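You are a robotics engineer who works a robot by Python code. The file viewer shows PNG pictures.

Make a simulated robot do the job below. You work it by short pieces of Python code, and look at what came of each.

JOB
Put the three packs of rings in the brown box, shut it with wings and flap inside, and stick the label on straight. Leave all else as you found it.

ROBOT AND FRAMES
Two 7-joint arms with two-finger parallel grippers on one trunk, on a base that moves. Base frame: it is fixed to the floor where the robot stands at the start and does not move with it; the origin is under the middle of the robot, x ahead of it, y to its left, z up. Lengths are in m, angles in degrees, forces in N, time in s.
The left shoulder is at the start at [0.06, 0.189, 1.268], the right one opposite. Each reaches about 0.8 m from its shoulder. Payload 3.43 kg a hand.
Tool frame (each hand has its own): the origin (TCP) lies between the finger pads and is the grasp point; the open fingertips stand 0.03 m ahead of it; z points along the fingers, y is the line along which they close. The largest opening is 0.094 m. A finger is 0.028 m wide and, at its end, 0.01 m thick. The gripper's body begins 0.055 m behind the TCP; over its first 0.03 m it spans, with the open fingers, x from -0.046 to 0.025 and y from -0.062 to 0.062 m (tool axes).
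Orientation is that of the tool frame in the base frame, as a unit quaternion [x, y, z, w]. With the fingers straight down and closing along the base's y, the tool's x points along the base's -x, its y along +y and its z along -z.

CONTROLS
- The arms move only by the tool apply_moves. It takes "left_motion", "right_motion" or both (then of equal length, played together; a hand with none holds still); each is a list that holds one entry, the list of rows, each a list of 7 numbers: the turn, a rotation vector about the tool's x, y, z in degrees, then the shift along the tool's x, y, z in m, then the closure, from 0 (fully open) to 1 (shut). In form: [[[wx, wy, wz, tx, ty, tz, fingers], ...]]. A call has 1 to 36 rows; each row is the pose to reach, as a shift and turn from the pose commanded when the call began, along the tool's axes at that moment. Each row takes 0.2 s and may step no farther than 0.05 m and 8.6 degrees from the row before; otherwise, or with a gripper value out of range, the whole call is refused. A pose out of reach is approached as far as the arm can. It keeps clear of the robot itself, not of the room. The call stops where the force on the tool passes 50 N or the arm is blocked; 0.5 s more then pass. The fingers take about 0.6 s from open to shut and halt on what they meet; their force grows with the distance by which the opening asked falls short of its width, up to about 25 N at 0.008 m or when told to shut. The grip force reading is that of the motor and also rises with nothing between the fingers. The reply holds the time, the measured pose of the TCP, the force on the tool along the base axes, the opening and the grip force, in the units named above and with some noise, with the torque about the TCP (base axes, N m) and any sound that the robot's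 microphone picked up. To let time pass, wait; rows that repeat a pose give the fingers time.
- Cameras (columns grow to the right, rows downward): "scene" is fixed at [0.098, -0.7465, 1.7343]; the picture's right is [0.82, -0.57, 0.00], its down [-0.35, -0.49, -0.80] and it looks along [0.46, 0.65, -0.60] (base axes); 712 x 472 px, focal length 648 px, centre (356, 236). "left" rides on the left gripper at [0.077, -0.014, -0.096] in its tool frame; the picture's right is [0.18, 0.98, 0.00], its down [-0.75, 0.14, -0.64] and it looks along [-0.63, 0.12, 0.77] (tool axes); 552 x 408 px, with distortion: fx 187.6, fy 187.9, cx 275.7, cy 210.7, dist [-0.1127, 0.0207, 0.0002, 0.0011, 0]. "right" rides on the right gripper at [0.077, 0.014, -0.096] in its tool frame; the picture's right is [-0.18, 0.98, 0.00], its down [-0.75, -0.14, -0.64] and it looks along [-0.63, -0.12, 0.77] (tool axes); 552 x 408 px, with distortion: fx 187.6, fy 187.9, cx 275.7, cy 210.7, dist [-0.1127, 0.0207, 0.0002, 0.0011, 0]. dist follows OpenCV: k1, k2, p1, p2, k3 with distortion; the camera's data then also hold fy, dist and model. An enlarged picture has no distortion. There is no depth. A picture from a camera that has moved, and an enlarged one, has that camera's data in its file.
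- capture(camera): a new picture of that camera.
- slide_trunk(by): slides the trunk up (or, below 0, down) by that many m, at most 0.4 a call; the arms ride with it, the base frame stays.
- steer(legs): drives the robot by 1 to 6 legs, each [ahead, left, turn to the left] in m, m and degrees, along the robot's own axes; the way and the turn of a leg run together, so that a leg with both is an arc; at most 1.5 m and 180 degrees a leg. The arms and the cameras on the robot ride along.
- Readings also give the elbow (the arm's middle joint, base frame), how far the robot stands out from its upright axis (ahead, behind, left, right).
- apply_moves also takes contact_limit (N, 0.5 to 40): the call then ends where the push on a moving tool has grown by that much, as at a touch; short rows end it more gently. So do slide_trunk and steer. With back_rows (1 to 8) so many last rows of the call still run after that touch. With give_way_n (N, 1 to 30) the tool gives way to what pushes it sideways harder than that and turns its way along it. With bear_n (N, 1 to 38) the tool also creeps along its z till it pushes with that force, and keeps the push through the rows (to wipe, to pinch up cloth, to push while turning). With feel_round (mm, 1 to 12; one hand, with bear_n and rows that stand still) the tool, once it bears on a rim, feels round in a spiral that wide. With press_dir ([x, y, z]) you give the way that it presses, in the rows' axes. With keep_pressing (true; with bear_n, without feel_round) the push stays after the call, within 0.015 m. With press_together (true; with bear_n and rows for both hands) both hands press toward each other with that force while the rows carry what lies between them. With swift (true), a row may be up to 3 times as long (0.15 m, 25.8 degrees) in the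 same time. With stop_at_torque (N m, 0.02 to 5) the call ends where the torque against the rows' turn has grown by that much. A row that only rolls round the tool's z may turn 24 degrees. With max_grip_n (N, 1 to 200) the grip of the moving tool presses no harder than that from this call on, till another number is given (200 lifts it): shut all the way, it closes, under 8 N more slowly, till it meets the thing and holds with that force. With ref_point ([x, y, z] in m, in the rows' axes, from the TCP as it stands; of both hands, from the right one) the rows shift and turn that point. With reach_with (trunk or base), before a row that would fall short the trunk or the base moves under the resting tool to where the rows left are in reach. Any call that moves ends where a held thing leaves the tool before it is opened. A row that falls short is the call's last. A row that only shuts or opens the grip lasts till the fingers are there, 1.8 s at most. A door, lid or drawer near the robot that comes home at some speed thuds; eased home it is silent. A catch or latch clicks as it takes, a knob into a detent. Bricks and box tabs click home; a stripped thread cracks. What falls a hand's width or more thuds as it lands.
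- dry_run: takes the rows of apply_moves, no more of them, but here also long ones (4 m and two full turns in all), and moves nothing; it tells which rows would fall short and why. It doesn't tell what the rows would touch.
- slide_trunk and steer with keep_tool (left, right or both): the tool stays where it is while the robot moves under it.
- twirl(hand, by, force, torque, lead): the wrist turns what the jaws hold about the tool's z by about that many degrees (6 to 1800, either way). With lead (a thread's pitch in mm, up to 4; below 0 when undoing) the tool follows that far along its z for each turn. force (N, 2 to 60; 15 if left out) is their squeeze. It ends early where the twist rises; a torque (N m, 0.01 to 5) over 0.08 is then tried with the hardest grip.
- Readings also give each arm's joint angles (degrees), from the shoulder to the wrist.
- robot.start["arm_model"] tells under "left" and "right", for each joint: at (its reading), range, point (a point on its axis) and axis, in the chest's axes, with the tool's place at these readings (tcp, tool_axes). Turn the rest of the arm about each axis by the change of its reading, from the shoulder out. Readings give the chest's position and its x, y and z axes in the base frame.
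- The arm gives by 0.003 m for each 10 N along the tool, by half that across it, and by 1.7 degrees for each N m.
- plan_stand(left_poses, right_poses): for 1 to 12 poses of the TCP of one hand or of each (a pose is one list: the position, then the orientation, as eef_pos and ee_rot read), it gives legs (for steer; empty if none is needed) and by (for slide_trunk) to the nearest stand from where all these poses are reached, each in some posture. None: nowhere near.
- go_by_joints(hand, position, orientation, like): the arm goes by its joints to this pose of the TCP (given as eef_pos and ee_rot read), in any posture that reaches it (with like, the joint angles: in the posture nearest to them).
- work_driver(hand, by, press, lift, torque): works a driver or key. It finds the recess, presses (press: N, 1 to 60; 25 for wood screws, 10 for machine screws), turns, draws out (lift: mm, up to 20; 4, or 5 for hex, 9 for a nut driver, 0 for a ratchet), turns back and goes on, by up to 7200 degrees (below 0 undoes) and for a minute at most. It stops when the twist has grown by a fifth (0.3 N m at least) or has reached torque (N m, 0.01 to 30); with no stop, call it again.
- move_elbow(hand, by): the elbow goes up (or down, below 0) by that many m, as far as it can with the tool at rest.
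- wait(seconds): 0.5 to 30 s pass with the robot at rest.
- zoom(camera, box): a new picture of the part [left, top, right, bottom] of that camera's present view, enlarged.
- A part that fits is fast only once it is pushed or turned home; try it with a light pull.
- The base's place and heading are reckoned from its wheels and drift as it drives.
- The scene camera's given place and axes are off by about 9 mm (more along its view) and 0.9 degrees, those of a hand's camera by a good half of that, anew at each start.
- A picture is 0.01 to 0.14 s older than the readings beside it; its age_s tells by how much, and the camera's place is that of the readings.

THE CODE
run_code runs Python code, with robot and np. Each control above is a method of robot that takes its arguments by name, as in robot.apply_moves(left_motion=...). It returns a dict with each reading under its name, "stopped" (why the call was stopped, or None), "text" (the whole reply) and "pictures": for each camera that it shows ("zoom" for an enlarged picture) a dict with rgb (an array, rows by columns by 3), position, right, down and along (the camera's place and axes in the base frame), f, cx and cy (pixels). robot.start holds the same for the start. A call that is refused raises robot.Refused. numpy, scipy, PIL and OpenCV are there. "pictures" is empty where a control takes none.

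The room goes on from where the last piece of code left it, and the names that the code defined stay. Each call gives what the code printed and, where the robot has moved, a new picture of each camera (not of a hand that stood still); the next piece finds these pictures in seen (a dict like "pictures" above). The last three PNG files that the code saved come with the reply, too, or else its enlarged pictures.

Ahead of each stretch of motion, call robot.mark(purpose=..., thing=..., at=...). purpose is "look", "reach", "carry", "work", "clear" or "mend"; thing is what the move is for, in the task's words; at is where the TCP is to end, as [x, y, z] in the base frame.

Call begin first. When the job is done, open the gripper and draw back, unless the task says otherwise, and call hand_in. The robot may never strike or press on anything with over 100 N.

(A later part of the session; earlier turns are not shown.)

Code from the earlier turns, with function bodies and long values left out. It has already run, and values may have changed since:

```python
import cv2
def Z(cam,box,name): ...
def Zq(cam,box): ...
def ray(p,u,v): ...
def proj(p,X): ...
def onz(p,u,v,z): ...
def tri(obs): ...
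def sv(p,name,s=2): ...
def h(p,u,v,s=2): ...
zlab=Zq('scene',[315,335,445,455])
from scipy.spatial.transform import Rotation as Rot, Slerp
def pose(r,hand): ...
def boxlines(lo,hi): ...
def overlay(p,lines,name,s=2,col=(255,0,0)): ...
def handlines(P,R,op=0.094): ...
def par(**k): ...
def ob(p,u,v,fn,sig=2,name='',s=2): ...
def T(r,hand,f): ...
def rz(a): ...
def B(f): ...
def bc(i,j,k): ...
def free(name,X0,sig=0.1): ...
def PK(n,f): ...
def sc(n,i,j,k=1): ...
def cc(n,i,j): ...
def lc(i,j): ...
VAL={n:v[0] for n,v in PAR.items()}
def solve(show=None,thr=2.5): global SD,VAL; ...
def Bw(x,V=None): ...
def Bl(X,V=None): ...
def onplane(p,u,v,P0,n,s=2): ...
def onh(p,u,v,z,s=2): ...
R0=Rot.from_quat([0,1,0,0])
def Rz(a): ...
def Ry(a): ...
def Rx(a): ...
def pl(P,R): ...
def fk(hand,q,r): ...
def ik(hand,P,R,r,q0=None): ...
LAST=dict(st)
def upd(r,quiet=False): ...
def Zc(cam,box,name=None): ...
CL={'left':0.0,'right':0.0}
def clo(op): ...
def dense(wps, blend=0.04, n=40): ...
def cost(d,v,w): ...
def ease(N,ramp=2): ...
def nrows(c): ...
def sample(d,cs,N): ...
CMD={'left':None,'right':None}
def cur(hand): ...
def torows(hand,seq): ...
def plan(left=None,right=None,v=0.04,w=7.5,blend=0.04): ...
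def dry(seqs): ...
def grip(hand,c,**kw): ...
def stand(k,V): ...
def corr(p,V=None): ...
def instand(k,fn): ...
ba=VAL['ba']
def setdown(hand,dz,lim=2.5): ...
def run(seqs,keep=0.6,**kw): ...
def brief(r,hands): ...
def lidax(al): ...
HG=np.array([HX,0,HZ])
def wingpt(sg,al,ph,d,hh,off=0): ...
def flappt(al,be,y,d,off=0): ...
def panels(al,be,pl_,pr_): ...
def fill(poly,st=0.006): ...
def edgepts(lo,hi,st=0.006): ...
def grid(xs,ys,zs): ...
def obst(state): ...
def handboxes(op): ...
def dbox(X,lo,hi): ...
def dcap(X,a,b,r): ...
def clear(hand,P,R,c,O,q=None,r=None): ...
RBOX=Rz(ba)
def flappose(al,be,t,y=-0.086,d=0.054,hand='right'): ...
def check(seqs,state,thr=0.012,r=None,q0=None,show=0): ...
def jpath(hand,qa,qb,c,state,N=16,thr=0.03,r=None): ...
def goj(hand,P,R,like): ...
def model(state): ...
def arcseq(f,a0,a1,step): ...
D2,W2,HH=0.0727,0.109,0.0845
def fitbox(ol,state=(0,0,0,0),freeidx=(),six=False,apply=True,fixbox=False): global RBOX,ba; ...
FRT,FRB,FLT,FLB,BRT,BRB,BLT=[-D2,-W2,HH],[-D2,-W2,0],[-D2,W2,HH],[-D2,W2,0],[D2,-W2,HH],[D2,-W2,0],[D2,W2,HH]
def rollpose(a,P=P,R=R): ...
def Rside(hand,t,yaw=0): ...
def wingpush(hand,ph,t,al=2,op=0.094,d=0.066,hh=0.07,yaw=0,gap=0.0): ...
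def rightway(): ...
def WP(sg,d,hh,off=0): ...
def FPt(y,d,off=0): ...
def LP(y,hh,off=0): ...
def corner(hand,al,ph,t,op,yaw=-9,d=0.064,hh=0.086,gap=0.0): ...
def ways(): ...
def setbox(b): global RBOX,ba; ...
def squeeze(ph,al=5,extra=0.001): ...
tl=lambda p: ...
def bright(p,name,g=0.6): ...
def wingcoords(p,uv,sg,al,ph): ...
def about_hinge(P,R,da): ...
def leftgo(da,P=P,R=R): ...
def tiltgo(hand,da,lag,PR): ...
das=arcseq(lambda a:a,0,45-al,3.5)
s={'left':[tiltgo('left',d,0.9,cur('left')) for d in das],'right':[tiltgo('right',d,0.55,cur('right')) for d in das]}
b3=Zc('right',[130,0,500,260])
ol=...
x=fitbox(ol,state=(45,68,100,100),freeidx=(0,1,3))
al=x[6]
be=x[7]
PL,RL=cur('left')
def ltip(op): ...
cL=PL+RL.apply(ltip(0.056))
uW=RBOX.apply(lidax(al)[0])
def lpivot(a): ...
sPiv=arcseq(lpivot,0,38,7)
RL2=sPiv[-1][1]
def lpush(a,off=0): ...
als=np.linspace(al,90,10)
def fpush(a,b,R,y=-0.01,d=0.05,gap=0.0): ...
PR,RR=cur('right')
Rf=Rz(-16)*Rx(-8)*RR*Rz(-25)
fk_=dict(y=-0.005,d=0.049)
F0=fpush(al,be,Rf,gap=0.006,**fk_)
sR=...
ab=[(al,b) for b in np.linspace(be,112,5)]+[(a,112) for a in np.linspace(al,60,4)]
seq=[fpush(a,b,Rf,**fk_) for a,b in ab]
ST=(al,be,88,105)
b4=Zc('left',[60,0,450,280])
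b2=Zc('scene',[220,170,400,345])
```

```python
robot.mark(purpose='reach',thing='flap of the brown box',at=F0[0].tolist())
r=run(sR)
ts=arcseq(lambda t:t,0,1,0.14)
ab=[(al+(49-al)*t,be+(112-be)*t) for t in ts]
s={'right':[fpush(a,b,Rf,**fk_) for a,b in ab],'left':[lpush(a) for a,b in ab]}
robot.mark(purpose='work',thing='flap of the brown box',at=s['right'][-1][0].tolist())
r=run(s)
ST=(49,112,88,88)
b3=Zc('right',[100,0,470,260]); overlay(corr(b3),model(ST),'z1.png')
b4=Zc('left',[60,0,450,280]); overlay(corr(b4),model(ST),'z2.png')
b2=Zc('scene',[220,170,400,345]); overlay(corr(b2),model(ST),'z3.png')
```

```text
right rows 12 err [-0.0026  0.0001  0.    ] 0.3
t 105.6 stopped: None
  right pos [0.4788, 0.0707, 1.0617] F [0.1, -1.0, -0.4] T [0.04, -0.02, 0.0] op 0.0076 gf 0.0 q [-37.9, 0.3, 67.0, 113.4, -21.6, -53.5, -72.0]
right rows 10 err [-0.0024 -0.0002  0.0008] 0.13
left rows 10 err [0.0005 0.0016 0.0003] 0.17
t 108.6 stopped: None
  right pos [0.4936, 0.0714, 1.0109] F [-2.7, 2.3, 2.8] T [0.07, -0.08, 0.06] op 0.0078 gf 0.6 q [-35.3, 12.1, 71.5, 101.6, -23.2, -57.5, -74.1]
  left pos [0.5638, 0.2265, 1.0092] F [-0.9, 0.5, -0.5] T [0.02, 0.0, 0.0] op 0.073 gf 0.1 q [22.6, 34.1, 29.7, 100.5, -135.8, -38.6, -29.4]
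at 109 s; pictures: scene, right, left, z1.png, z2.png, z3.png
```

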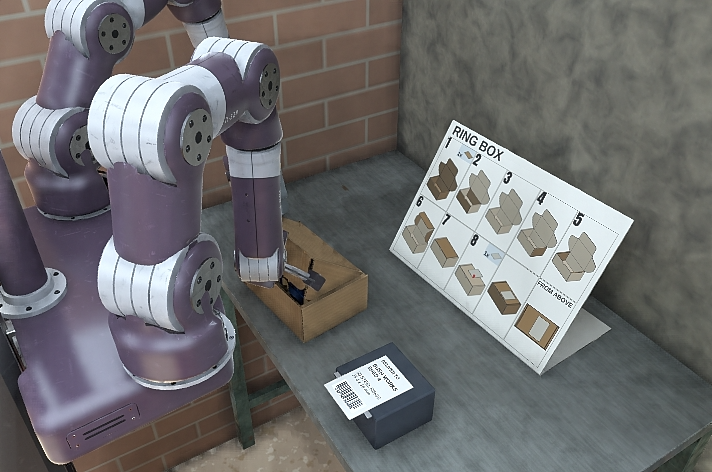

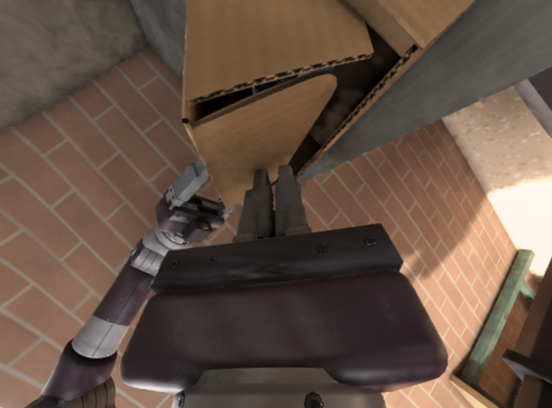

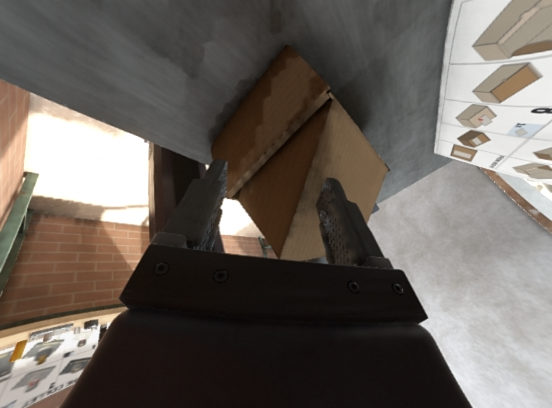

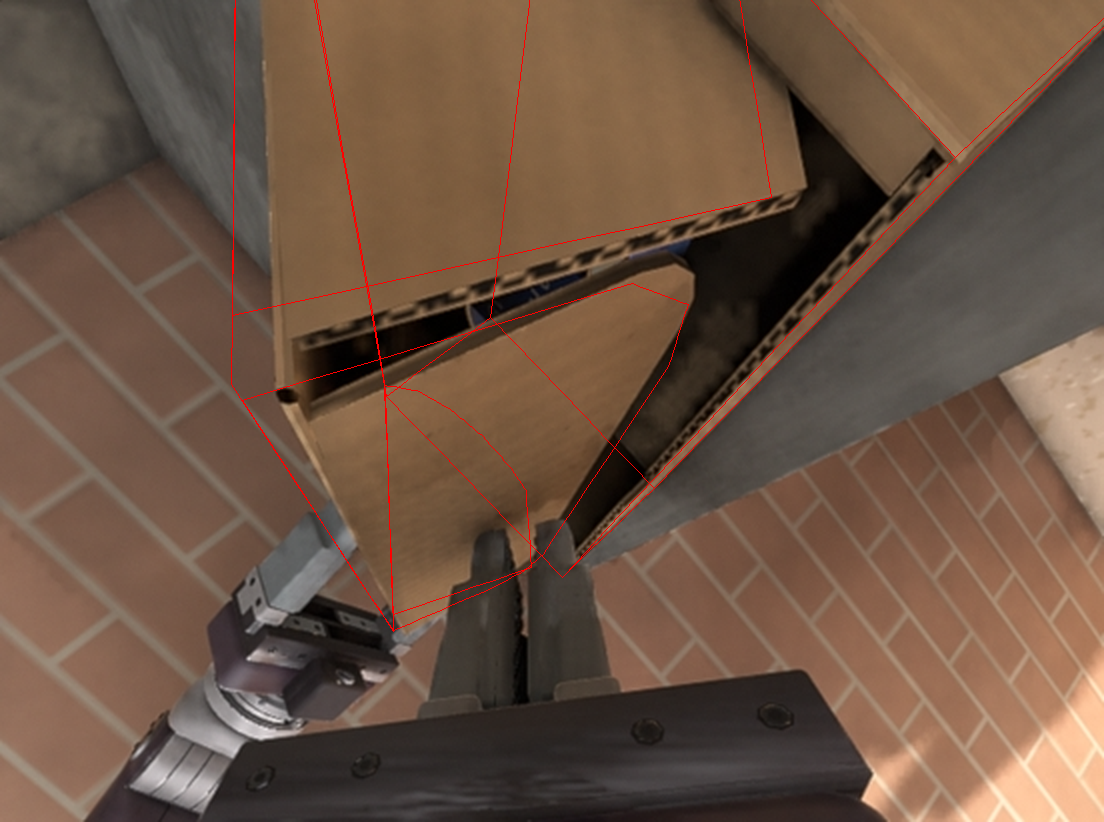

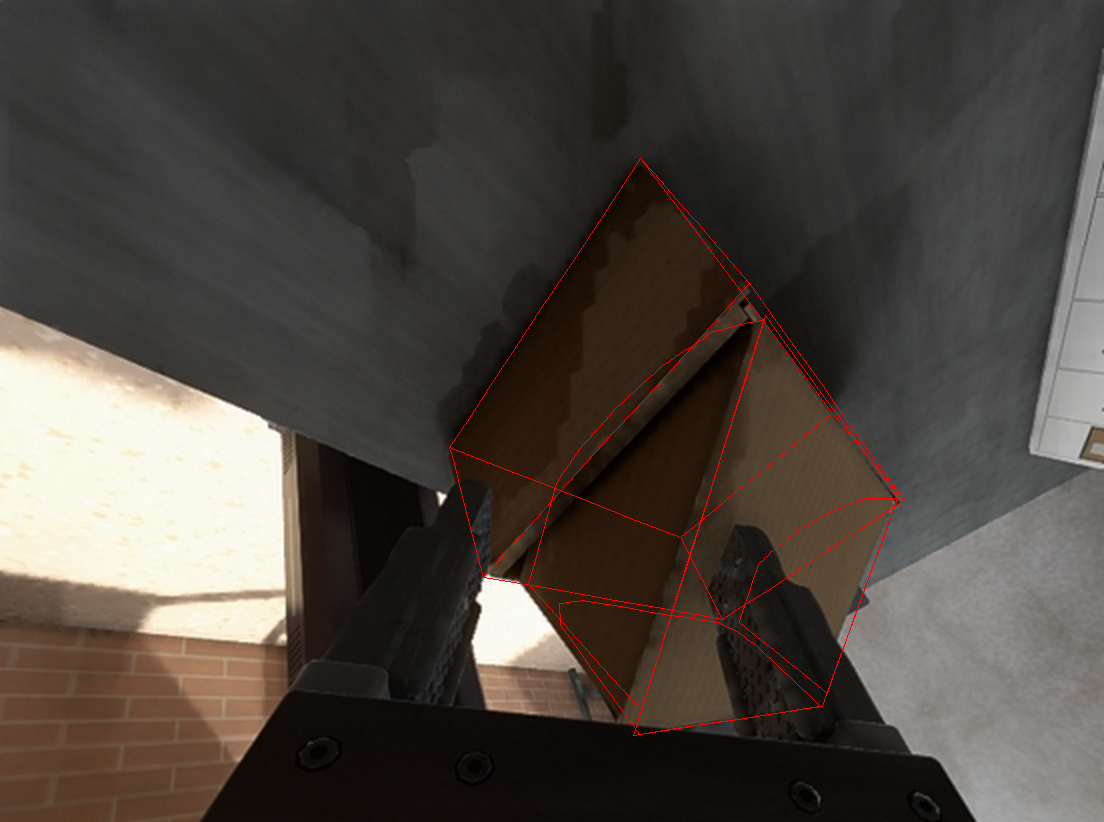

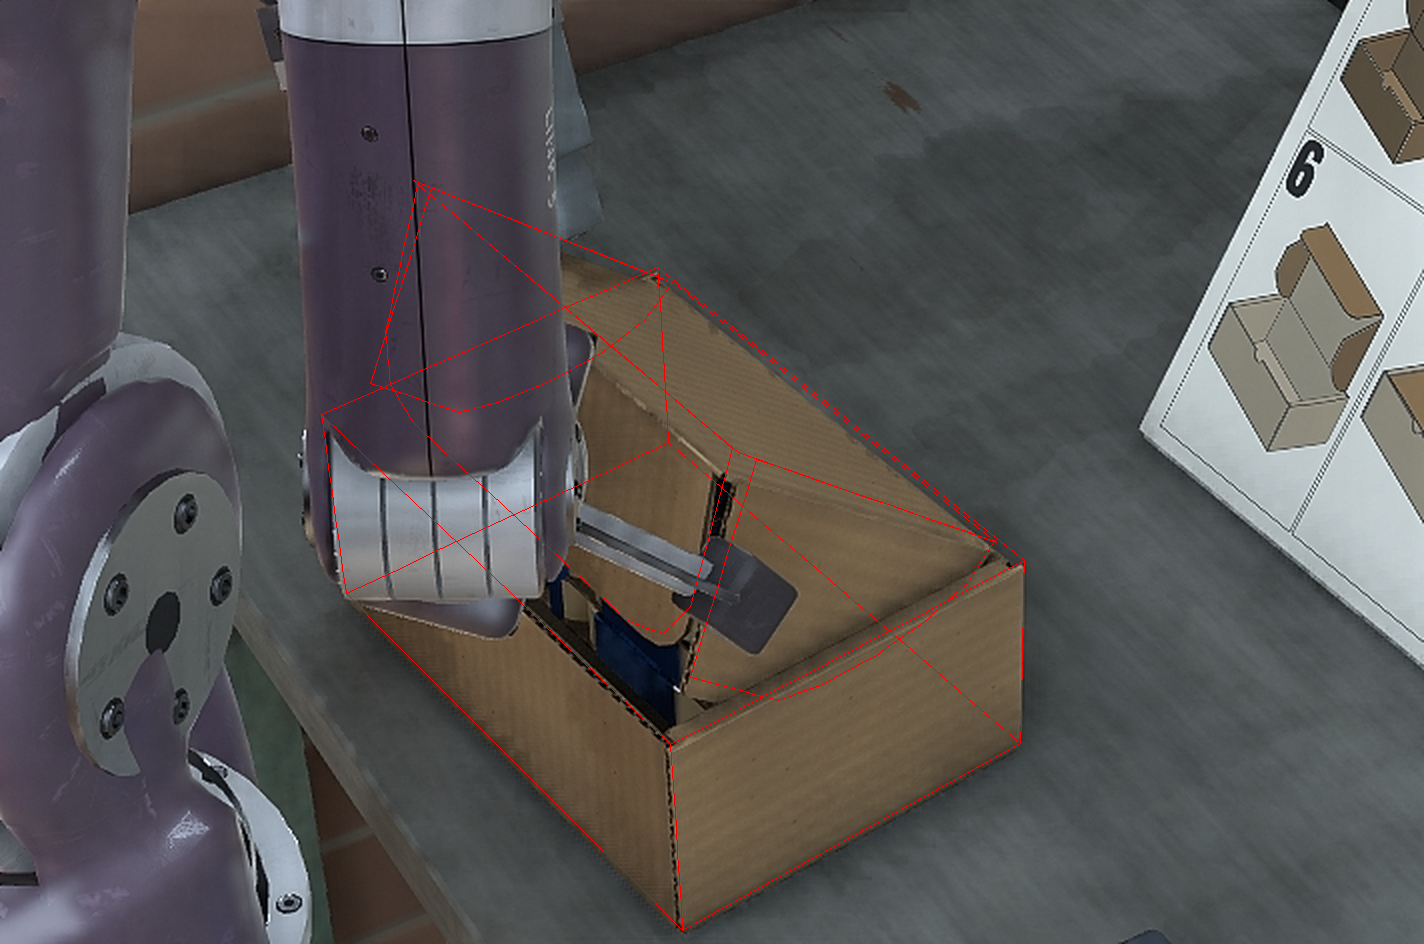

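```python
P,R=cur('right'); c=P+R.apply([0,0,0.025])
ts=arcseq(lambda t:t,0,1,0.25)
def rgo(da): return about_hinge(c,R,da)[0]-R.apply([0,0,0.025])+RBOX.apply([0.001*da/10,0,0]),R,CL['right']
s={'right':[rgo(10*t) for t in ts],'left':[lpush(49+14*t) for t in ts]}
check(s,lambda i:(53+10*ts[i],112,88,88),0.012)
robot.mark(purpose='work',thing='flap and lid of the brown box',at=s['right'][-1][0].tolist())
r=run(s)
ST=(63,112,88,88)
b3=Zc('right',[100,0,470,260]); overlay(corr(b3),model(ST),'z1.png')
b2=Zc('scene',[220,170,400,345]); overlay(corr(b2),model(ST),'z3.png')
```

```text
right 6 rows; ikerr 0.0 qend [-35.  17.  74.  97. -22. -60. -75.] maxstep [0. 1. 1. 1. 0. 1. 0.] tip+/flap:6@1 tip-/flap:2@5 fin-/flap:5@5 tip+/box:9@5
left 6 rows; ikerr 0.0 qend [  23.   35.   32.  100. -133.  -36.  -33.] maxstep [0. 0. 1. 0. 1. 1. 1.] tip+/lid:2@5 tip+/wl:6@5
right rows 6 err [-0.0002 -0.0008 -0.0015] 0.03
left rows 6 err [-0.0004 -0.001   0.0002] 0.11
t 110.1 stopped: None
  right pos [0.4893, 0.0703, 0.9844] F [-3.3, 0.6, 1.3] T [0.07, -0.02, 0.04] op 0.0076 gf 0.1 q [-35.8, 17.4, 73.9, 96.8, -22.0, -60.1, -75.3]
  left pos [0.5501, 0.2231, 0.9931] F [0.6, -0.6, 0.4] T [-0.04, -0.02, 0.0] op 0.0735 gf 0.5 q [23.3, 34.6, 32.4, 100.9, -132.7, -36.3, -34.0]
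at 110 s; pictures: scene, right, left, z1.png, z3.png
```

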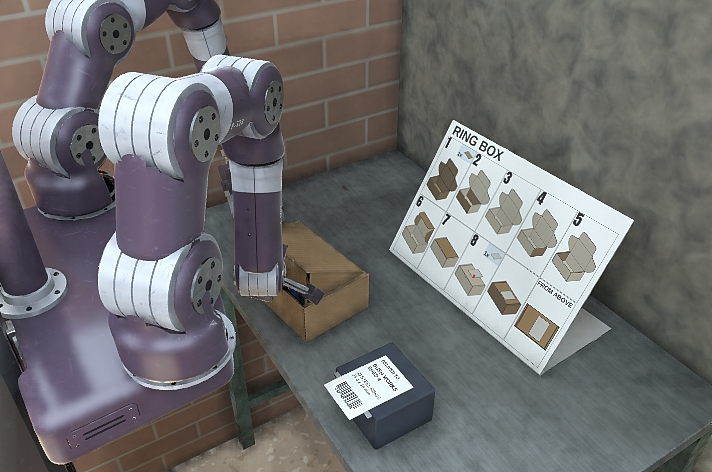

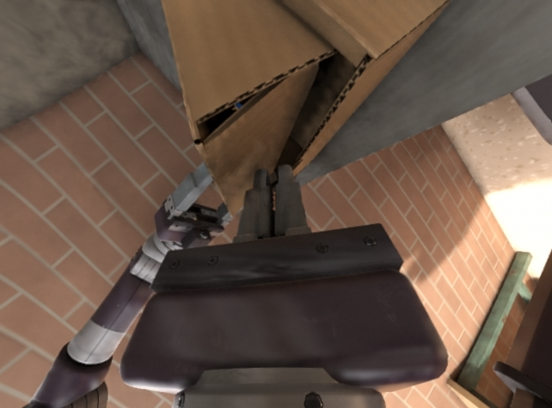

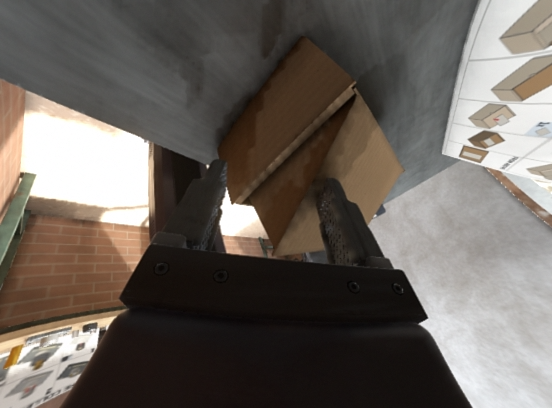

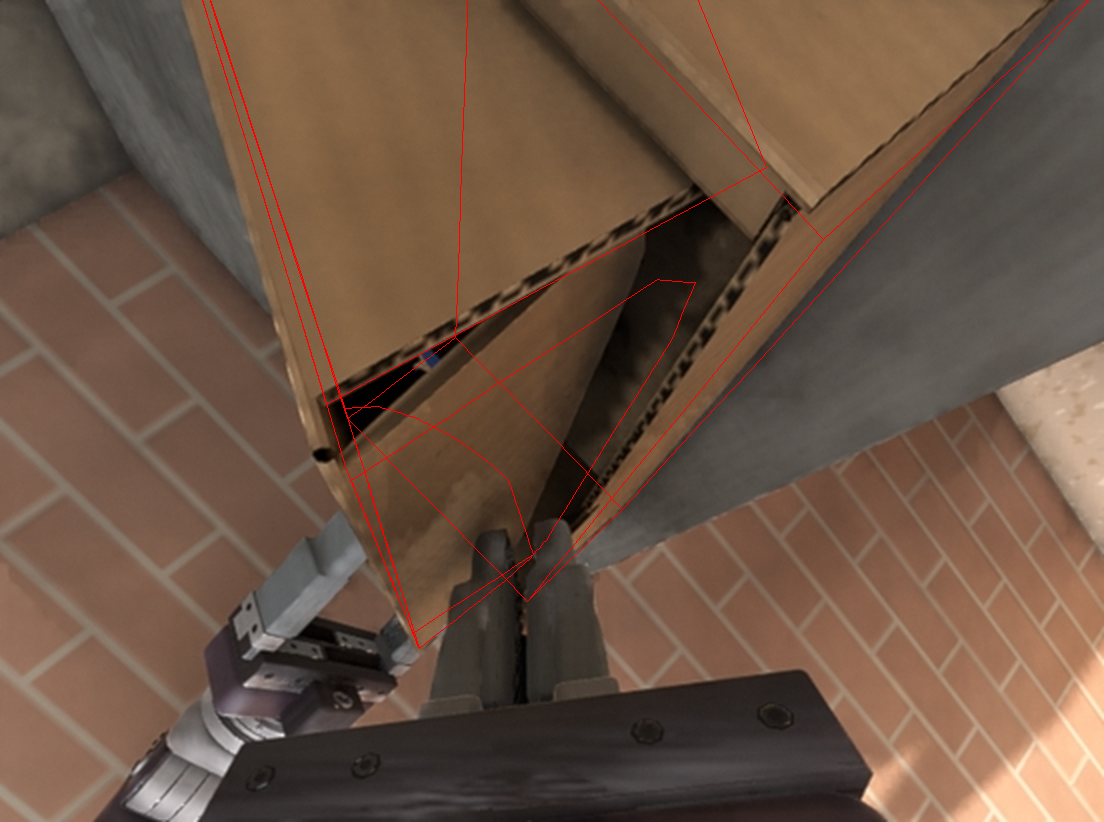

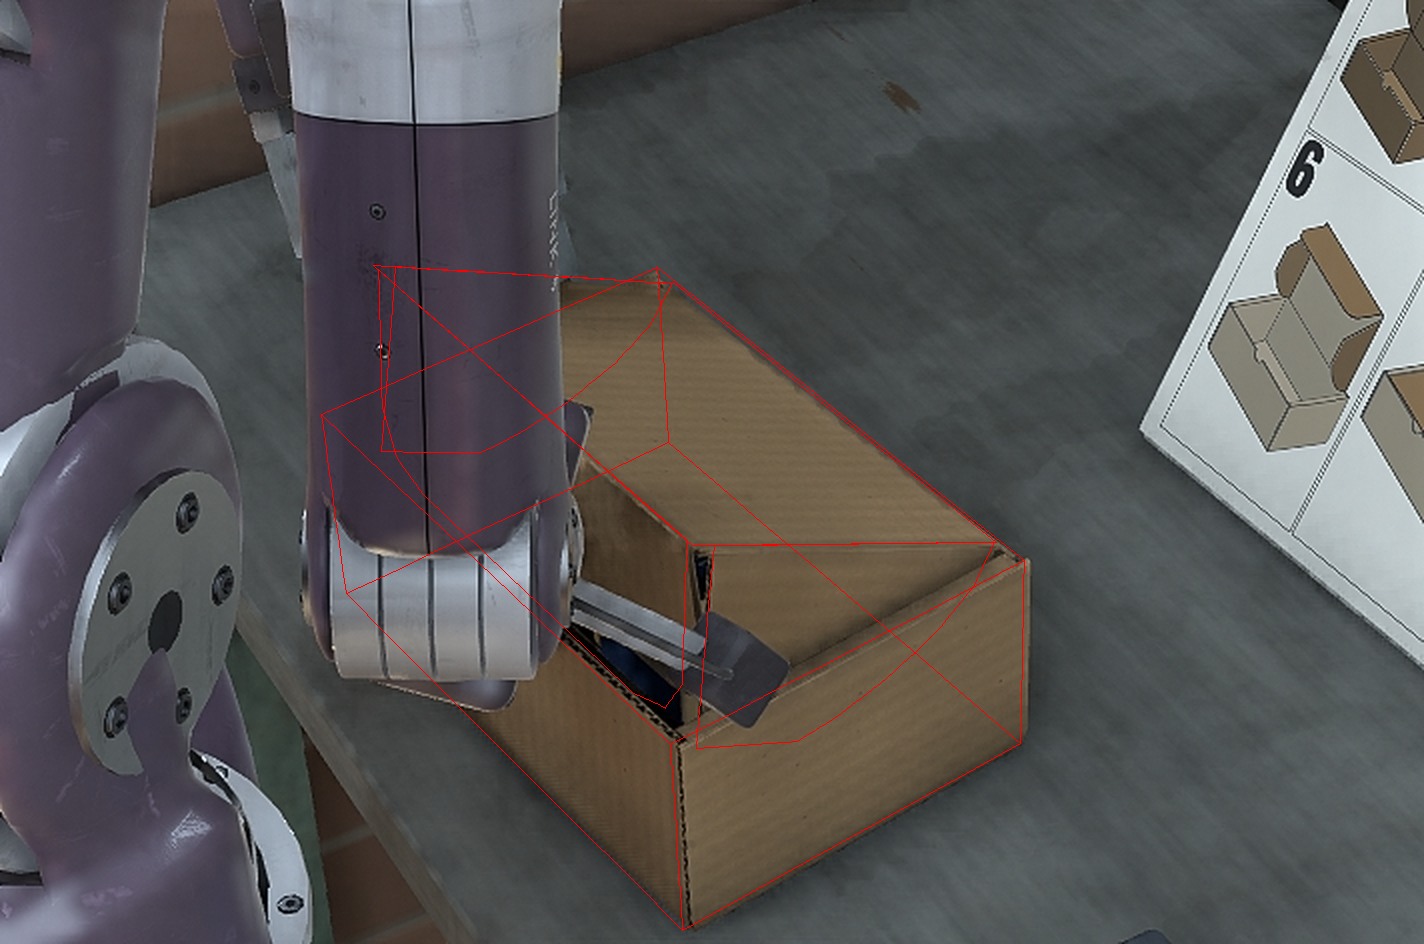

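```python
P,R=cur('right')
aa=[63.5,64,65,66.5,69,72,75,78,81,83.5,85.5,87]
back=np.array([-0.028,-0.012,0.014]); fr=[0.1,0.3,0.55,0.75,0.9,1,1,1,1,1,1,1]
s={'right':[(P+back*f,R,CL['right']) for f in fr],'left':[lpush(a) for a in aa]}
robot.mark(purpose='work',thing='lid of the brown box',at=s['left'][-1][0].tolist())
r=run(s)
ST=(87,95,88,88)
b3=Zc('right',[100,0,470,260]); overlay(corr(b3),model(ST),'z1.png')
b4=Zc('left',[120,0,450,280]); overlay(corr(b4),model(ST),'z2.png')
b2=Zc('scene',[230,210,390,345]); overlay(corr(b2),model(ST),'z3.png')
```

```text
right rows 12 err [ 0.0021  0.0007 -0.0013] 0.27
left rows 12 err [0.0006 0.0002 0.0001] 0.38
t 112.8 stopped: None
  right pos [0.4635, 0.0595, 0.998] F [0.1, -0.1, -0.5] T [-0.02, 0.02, -0.01] op 0.0077 gf 0.1 q [-38.5, 12.0, 75.9, 103.6, -18.8, -63.3, -76.2]
  left pos [0.5392, 0.2236, 0.9599] F [2.1, 0.3, 4.5] T [-0.16, -0.2, 0.05] op 0.0717 gf 1.8 q [24.2, 38.3, 36.1, 98.1, -128.2, -33.5, -40.3]
at 113 s; pictures: scene, right, left, z1.png, z2.png, z3.png
```

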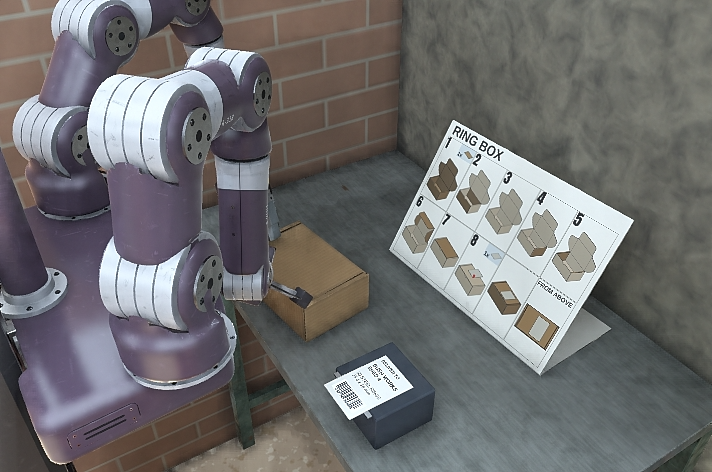

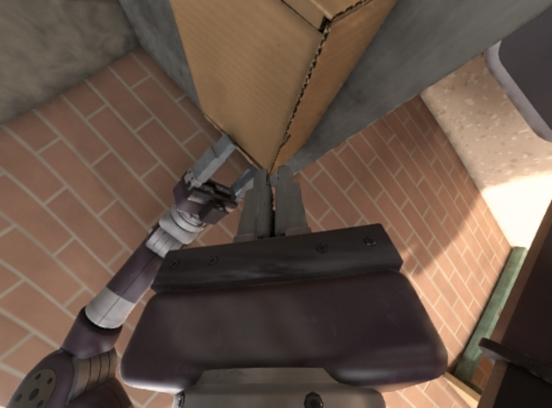

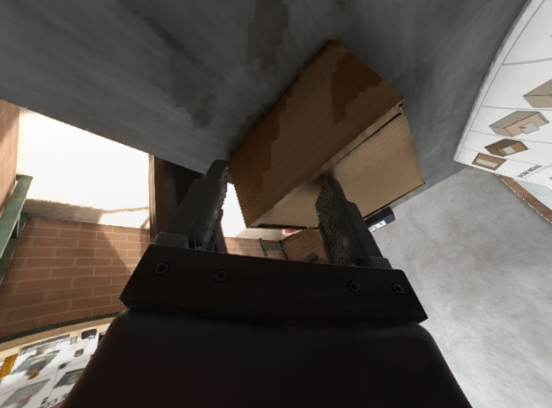

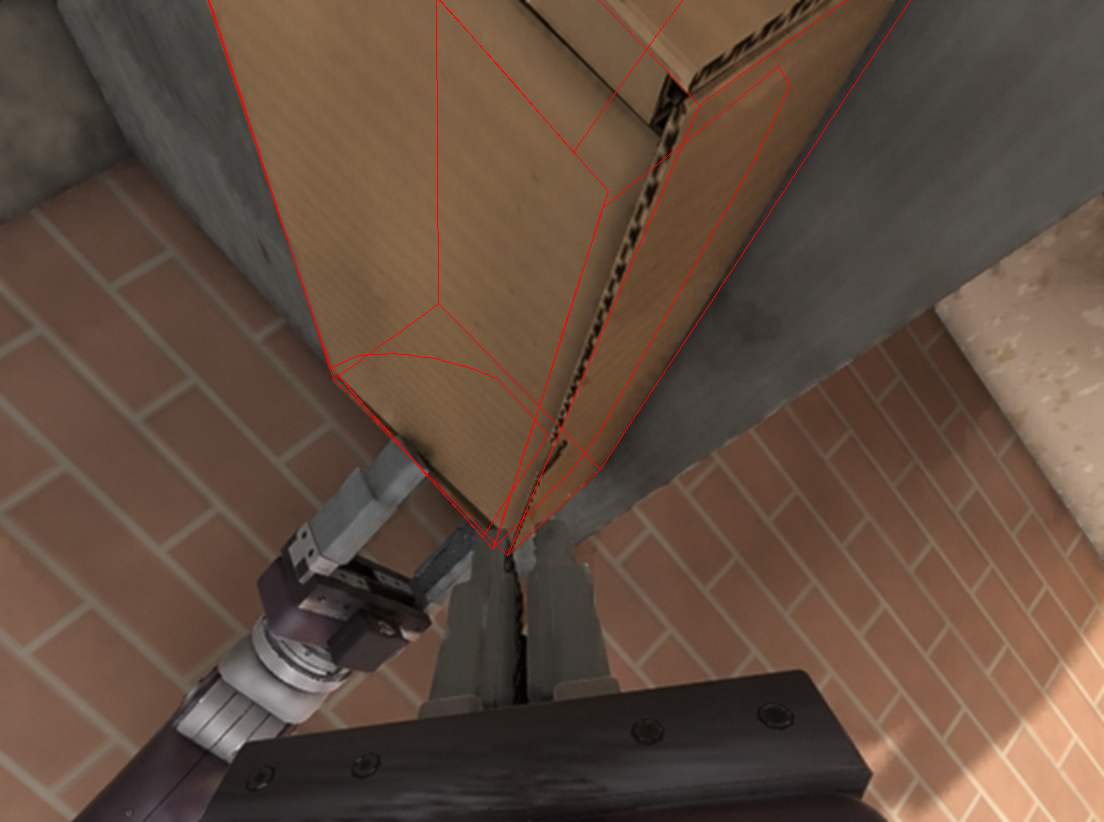

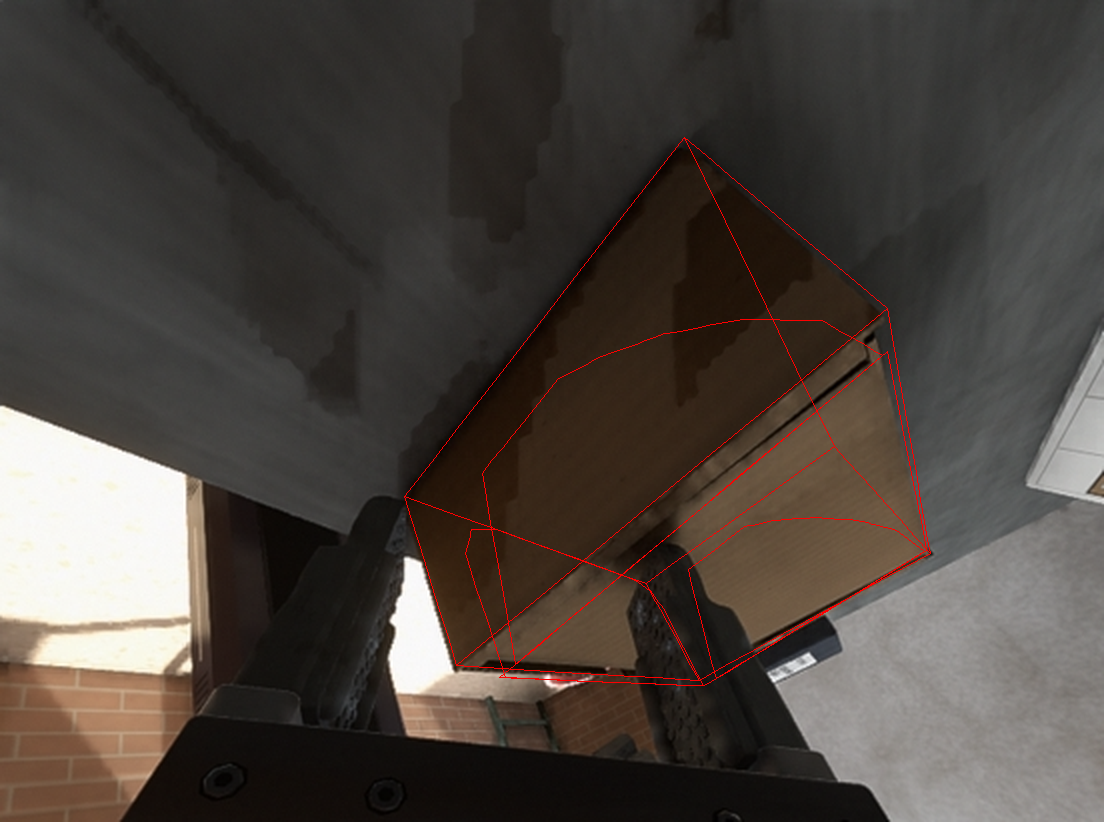

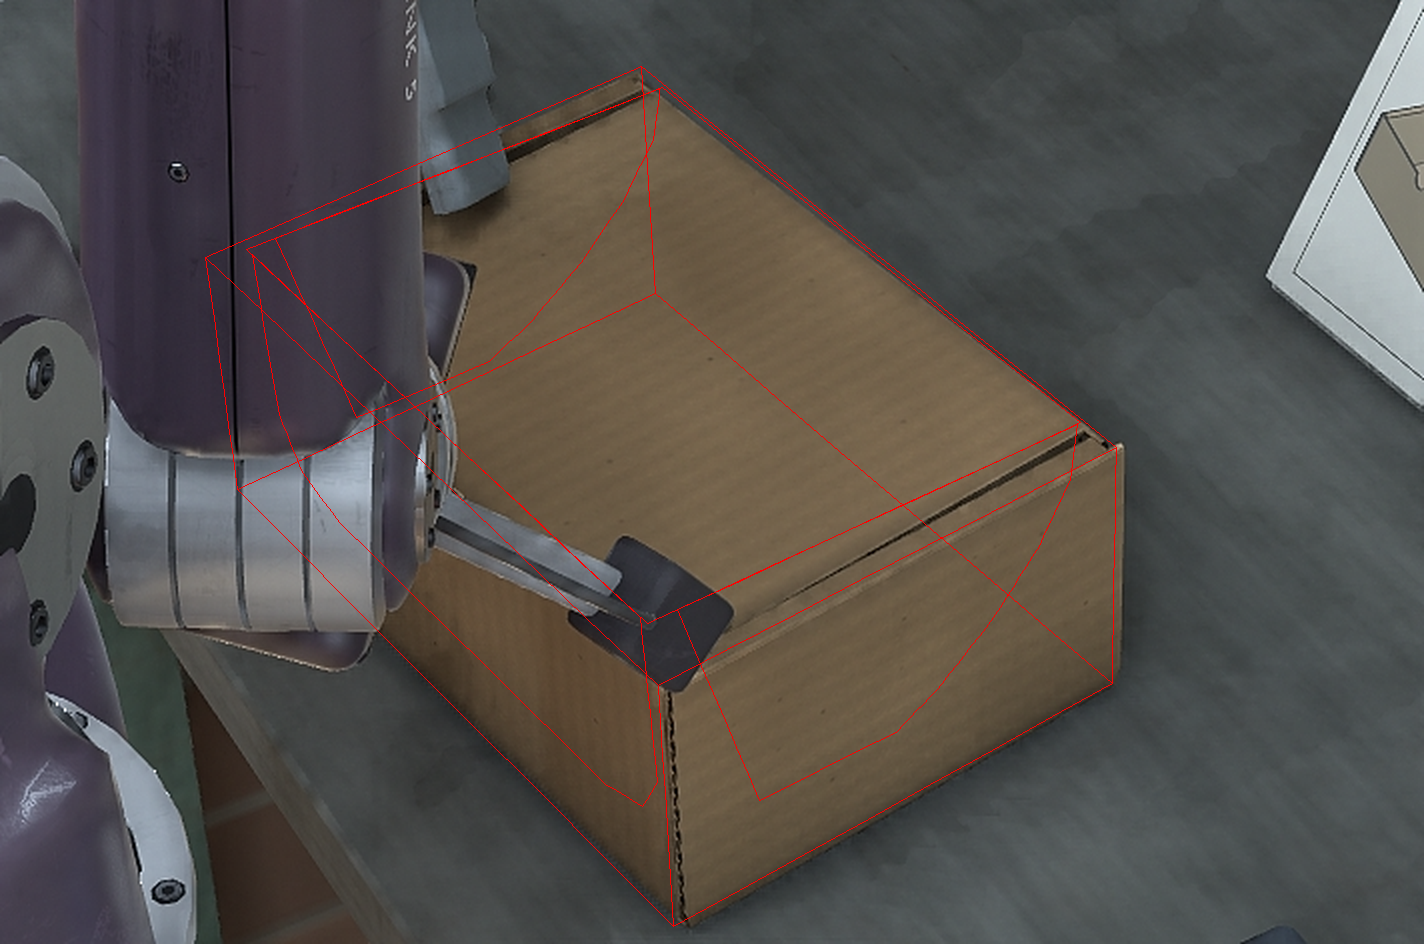

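```python
P,R=cur('left')
robot.mark(purpose='clear',thing='lid of the brown box',at=(P+[0,0.012,0.075]).tolist())
r=run(plan(left=[(P+[0,0.008,0.05],R,None),(P+[0,0.012,0.075],R,clo(0.04))],v=0.025))
b3=Zc('right',[150,0,420,200],'z1.png')
Hm=cv2.getPerspectiveTransform(np.float32([(583,167),(989,468),(809,762),(416,451)]),np.float32([(D2,W2),(D2,-W2),(-D2,-W2),(-D2,W2)]))
LT=cv2.perspectiveTransform(np.float32([[(729,323),(870,428),(733,655),(597,546)]]),Hm)[0]; print(LT,LT.mean(0))
LC=np.array([VAL['Lx'],VAL['Ly'],VAL['Lz']]); La=VAL['La']
print('bar',[(onh(zlab,*uv,VAL['Lz'])-LC)@rz(La) for uv in [(583,611),(617,594),(349,303)]])
def Rlab(yaw,pitch=0): return Rz(yaw)*Ry(pitch)*Rot.from_matrix(np.array([[0,-1,0],[0,0,-1],[1,0,0]]).T)
PLab=LC+rz(La)@[-0.057+0.018-0.03,0,0]
PPl=Bw([-0.057+0.018-0.03,-0.025,0.105])
for dx in (-0.1,-0.14,-0.18,-0.22):
    rr=dict(LAST); rr['chest position']=np.array(LAST['chest position'])+[dx,0,0]
    out=[ik('right',p,R_,rr,[0,40,70,80,0,-100,-90]) for p,R_ in ((PLab-[0.04,0,0],Rlab(La)),(PLab,Rlab(La)),(PPl,Rlab(4.5,10)))]
    print(dx,[(q.round(0).tolist(),round(e,1)) for q,e in out])
print(LAST['chest position'],LAST['robot x, y, heading'])
print(robot.plan_stand(right_poses=[pl(PLab-[0.04,0,0],Rlab(La)),pl(PLab,Rlab(La)),pl(PLab+[0,0,0.05],Rlab(La)),pl(PPl,Rlab(4.5,10))])['text'])
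```

```text
left rows 6 err [ 0.0002  0.0001 -0.0007] 0.49
t 114.4 stopped: None
  left pos [0.539, 0.2356, 1.0341] F [0.3, 0.7, -0.8] T [0.02, -0.02, 0.04] op 0.0397 gf 0.0 q [25.8, 28.0, 29.5, 106.7, -138.0, -39.1, -30.3]
[[ 0.0562  0.0175]
 [ 0.0563 -0.0578]
 [-0.0567 -0.0581]
 [-0.056   0.017 ]] [-0.0001 -0.0204]
bar [array([-0.0331, -0.0379,  0.    ]), array([-0.0256, -0.038 , -0.    ]), array([-0.0328,  0.0493,  0.    ])]
-0.1 [([40.0, 63.0, 94.0, 56.0, -45.0, -114.0, -113.0], np.float64(23.5)), ([5.0, 59.0, 94.0, 52.0, -2.0, -114.0, -91.0], np.float64(9.8)), ([-57.0, 53.0, 60.0, 69.0, 52.0, -81.0, -89.0], np.float64(0.0))]
-0.14 [([5.0, 59.0, 94.0, 52.0, -2.0, -114.0, -91.0], np.float64(9.8)), ([3.0, 62.0, 82.0, 60.0, 0.0, -114.0, -90.0], np.float64(0.0)), ([-51.0, 55.0, 56.0, 66.0, 46.0, -78.0, -92.0], np.float64(0.0))]
-0.18 [([3.0, 62.0, 82.0, 60.0, 0.0, -114.0, -90.0], np.float64(0.0)), ([2.0, 64.0, 72.0, 64.0, 1.0, -110.0, -90.0], np.float64(0.0)), ([-45.0, 58.0, 52.0, 63.0, 42.0, -75.0, -95.0], np.float64(0.0))]
-0.22 [([2.0, 64.0, 72.0, 64.0, 1.0, -110.0, -90.0], np.float64(0.0)), ([2.0, 65.0, 67.0, 63.0, 1.0, -104.0, -90.0], np.float64(0.0)), ([-41.0, 62.0, 48.0, 59.0, 38.0, -70.0, -97.0], np.float64(0.0))]
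[0.185, 0.001, 1.2686] [0.1831, 0.0011, 0.2]
legs: [[-0.075, 0.075, 0.0]]
by: 0.0
at 114 s; pictures: scene, left, z1.png
```

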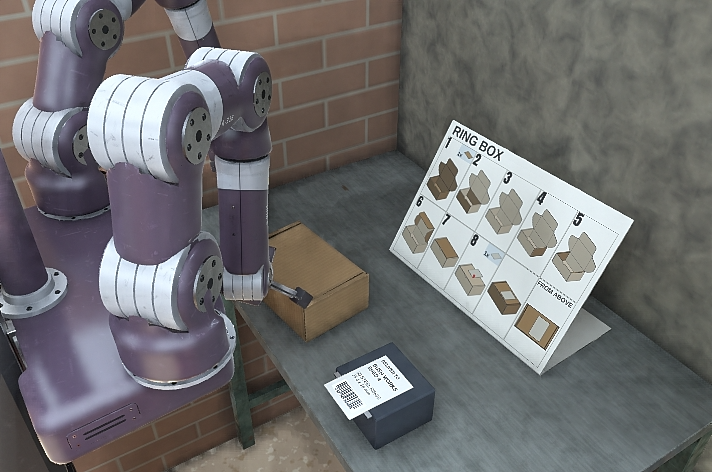

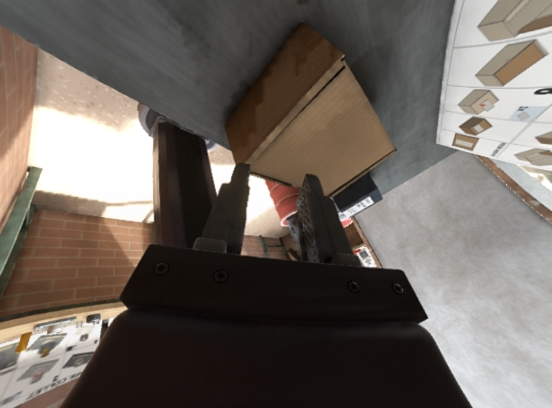

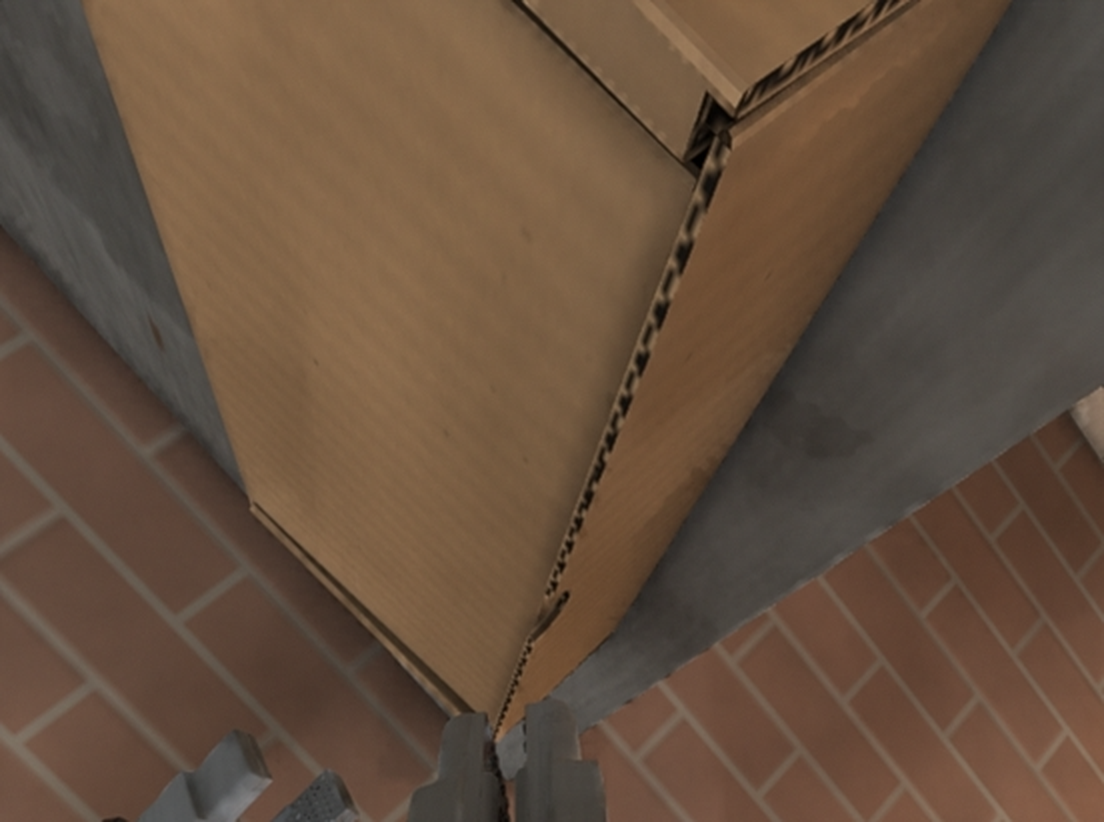

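```python
robot.mark(purpose='reach',thing='label',at=PLab.tolist())
r2=upd(robot.steer(legs=[[-0.205,0,0]]),True); CMD['left']=CMD['right']=None; brief(r2,['left','right']); print(r2['robot x, y, heading'])
RLab=Rlab(La); Ppre=PLab-RLab.apply([0,0,0.04])
P,R=cur('right')
RLp=Rz(-55)*Ry(-28)*R0
PLh=Bw([-0.03,0.09,0.17])
s=plan(right=[(Ppre+[-0.01,0.03,0.012],RLab,clo(0.03)),(Ppre,None,None)],left=[(PLh,RLp,1.0)],v=0.035)
check(s,(90,90,89,89),0.03,show=4); dry(s)
```

```text
t 116.6 stopped: None
  left pos [0.3361, 0.238, 1.0332] F [-0.2, 0.4, 1.1] T [-0.02, -0.02, 0.01] op 0.0397 gf 0.0 q [25.8, 28.3, 29.4, 106.5, -138.3, -39.3, -30.1]
  right pos [0.2596, 0.0616, 0.9993] F [-0.1, -1.0, -0.4] T [0.0, 0.02, 0.04] op 0.0077 gf 0.0 q [-38.4, 12.0, 75.9, 103.6, -18.9, -63.3, -76.1]
[-0.0212, 0.0018, 0.2]
     0 [  25.   29.   29.  106. -137.  -40.  -28.] 0.0
     4 [  21.   35.   24.  100. -128.  -40.   -3.] 0.0
     8 [  15.   41.   19.   95. -122.  -36.   28.] 0.0
     12 [  10.   48.   11.   90. -124.  -31.   63.] 0.0
left 14 rows; ikerr 0.0 qend [   9.   49.   11.   89. -124.  -31.   67.] maxstep [ 2.  2.  2.  2.  3.  1. 10.] 
     0 [-37.  12.  77. 103. -18. -65. -78.] 0.0
     4 [-29.  20.  89.  92.  -4. -86. -86.] 0.0
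     8 [ -17.   39.   94.   70.    6. -102.  -87.] 0.0
     12 [  -1.   57.   89.   52.    4. -107.  -89.] 0.0
right 14 rows; ikerr 0.0 qend [   3.   58.   88.   51.    1. -107.  -90.] maxstep [7. 6. 4. 6. 8. 6. 3.] tip+/disp:26@13 tip-/disp:24@13
right hand would fall short: row 1, 2, 3, 4, 5, 6, 7, 8, 9, 10, 11, 12, 13, 14 (row 1: the arm would meet the robot's body; short by 0.007 m and 2.0 degrees; another posture of the arm reaches the last pose; with reach_with the robot looks for a place from which the rows are in reach)
at 117 s; pictures: scene, right, left
```

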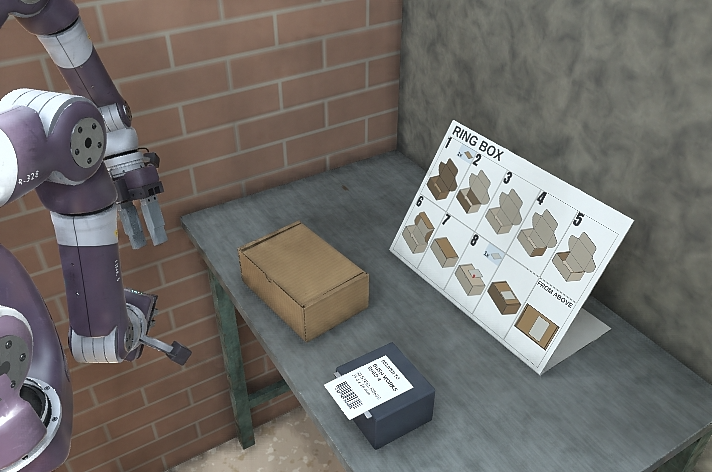

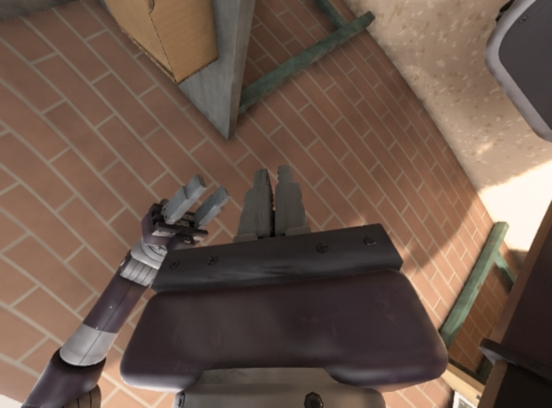

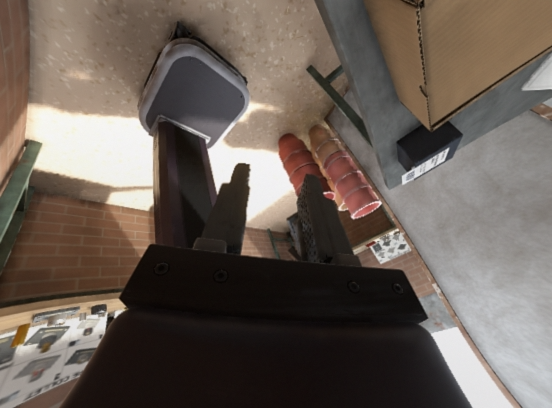

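```python
e1=Zc('scene',[230,215,380,345],'z1.png')
print('wrist',P-R.apply([0,0,0.205]))
sl=Slerp([0,1],Rot.concatenate([R,RLab]))
def wp(w,R_,c): return (np.array(w)+R_.apply([0,0,0.205]),R_,c)
s=plan(right=[wp([0.185,-0.095,1.09],sl(0.12),clo(0.012)),wp([0.205,-0.14,1.01],sl(0.6),clo(0.022)),(Ppre,RLab,clo(0.03))],left=[(PLh,RLp,1.0)],v=0.035)
check(s,(90,90,89,89),0.03); dry(s)
```

```text
wrist [ 0.178  -0.079   1.1242]
left 14 rows; ikerr 0.0 qend [   9.   49.   11.   89. -124.  -31.   67.] maxstep [ 2.  2.  2.  2.  3.  1. 10.] 
right 14 rows; ikerr 0.0 qend [   3.   58.   87.   52.    1. -108.  -90.] maxstep [4. 5. 2. 5. 4. 4. 3.] tip+/disp:26@13 tip-/disp:24@13
every row is in reach
at 117 s; pictures: scene, z1.png
```

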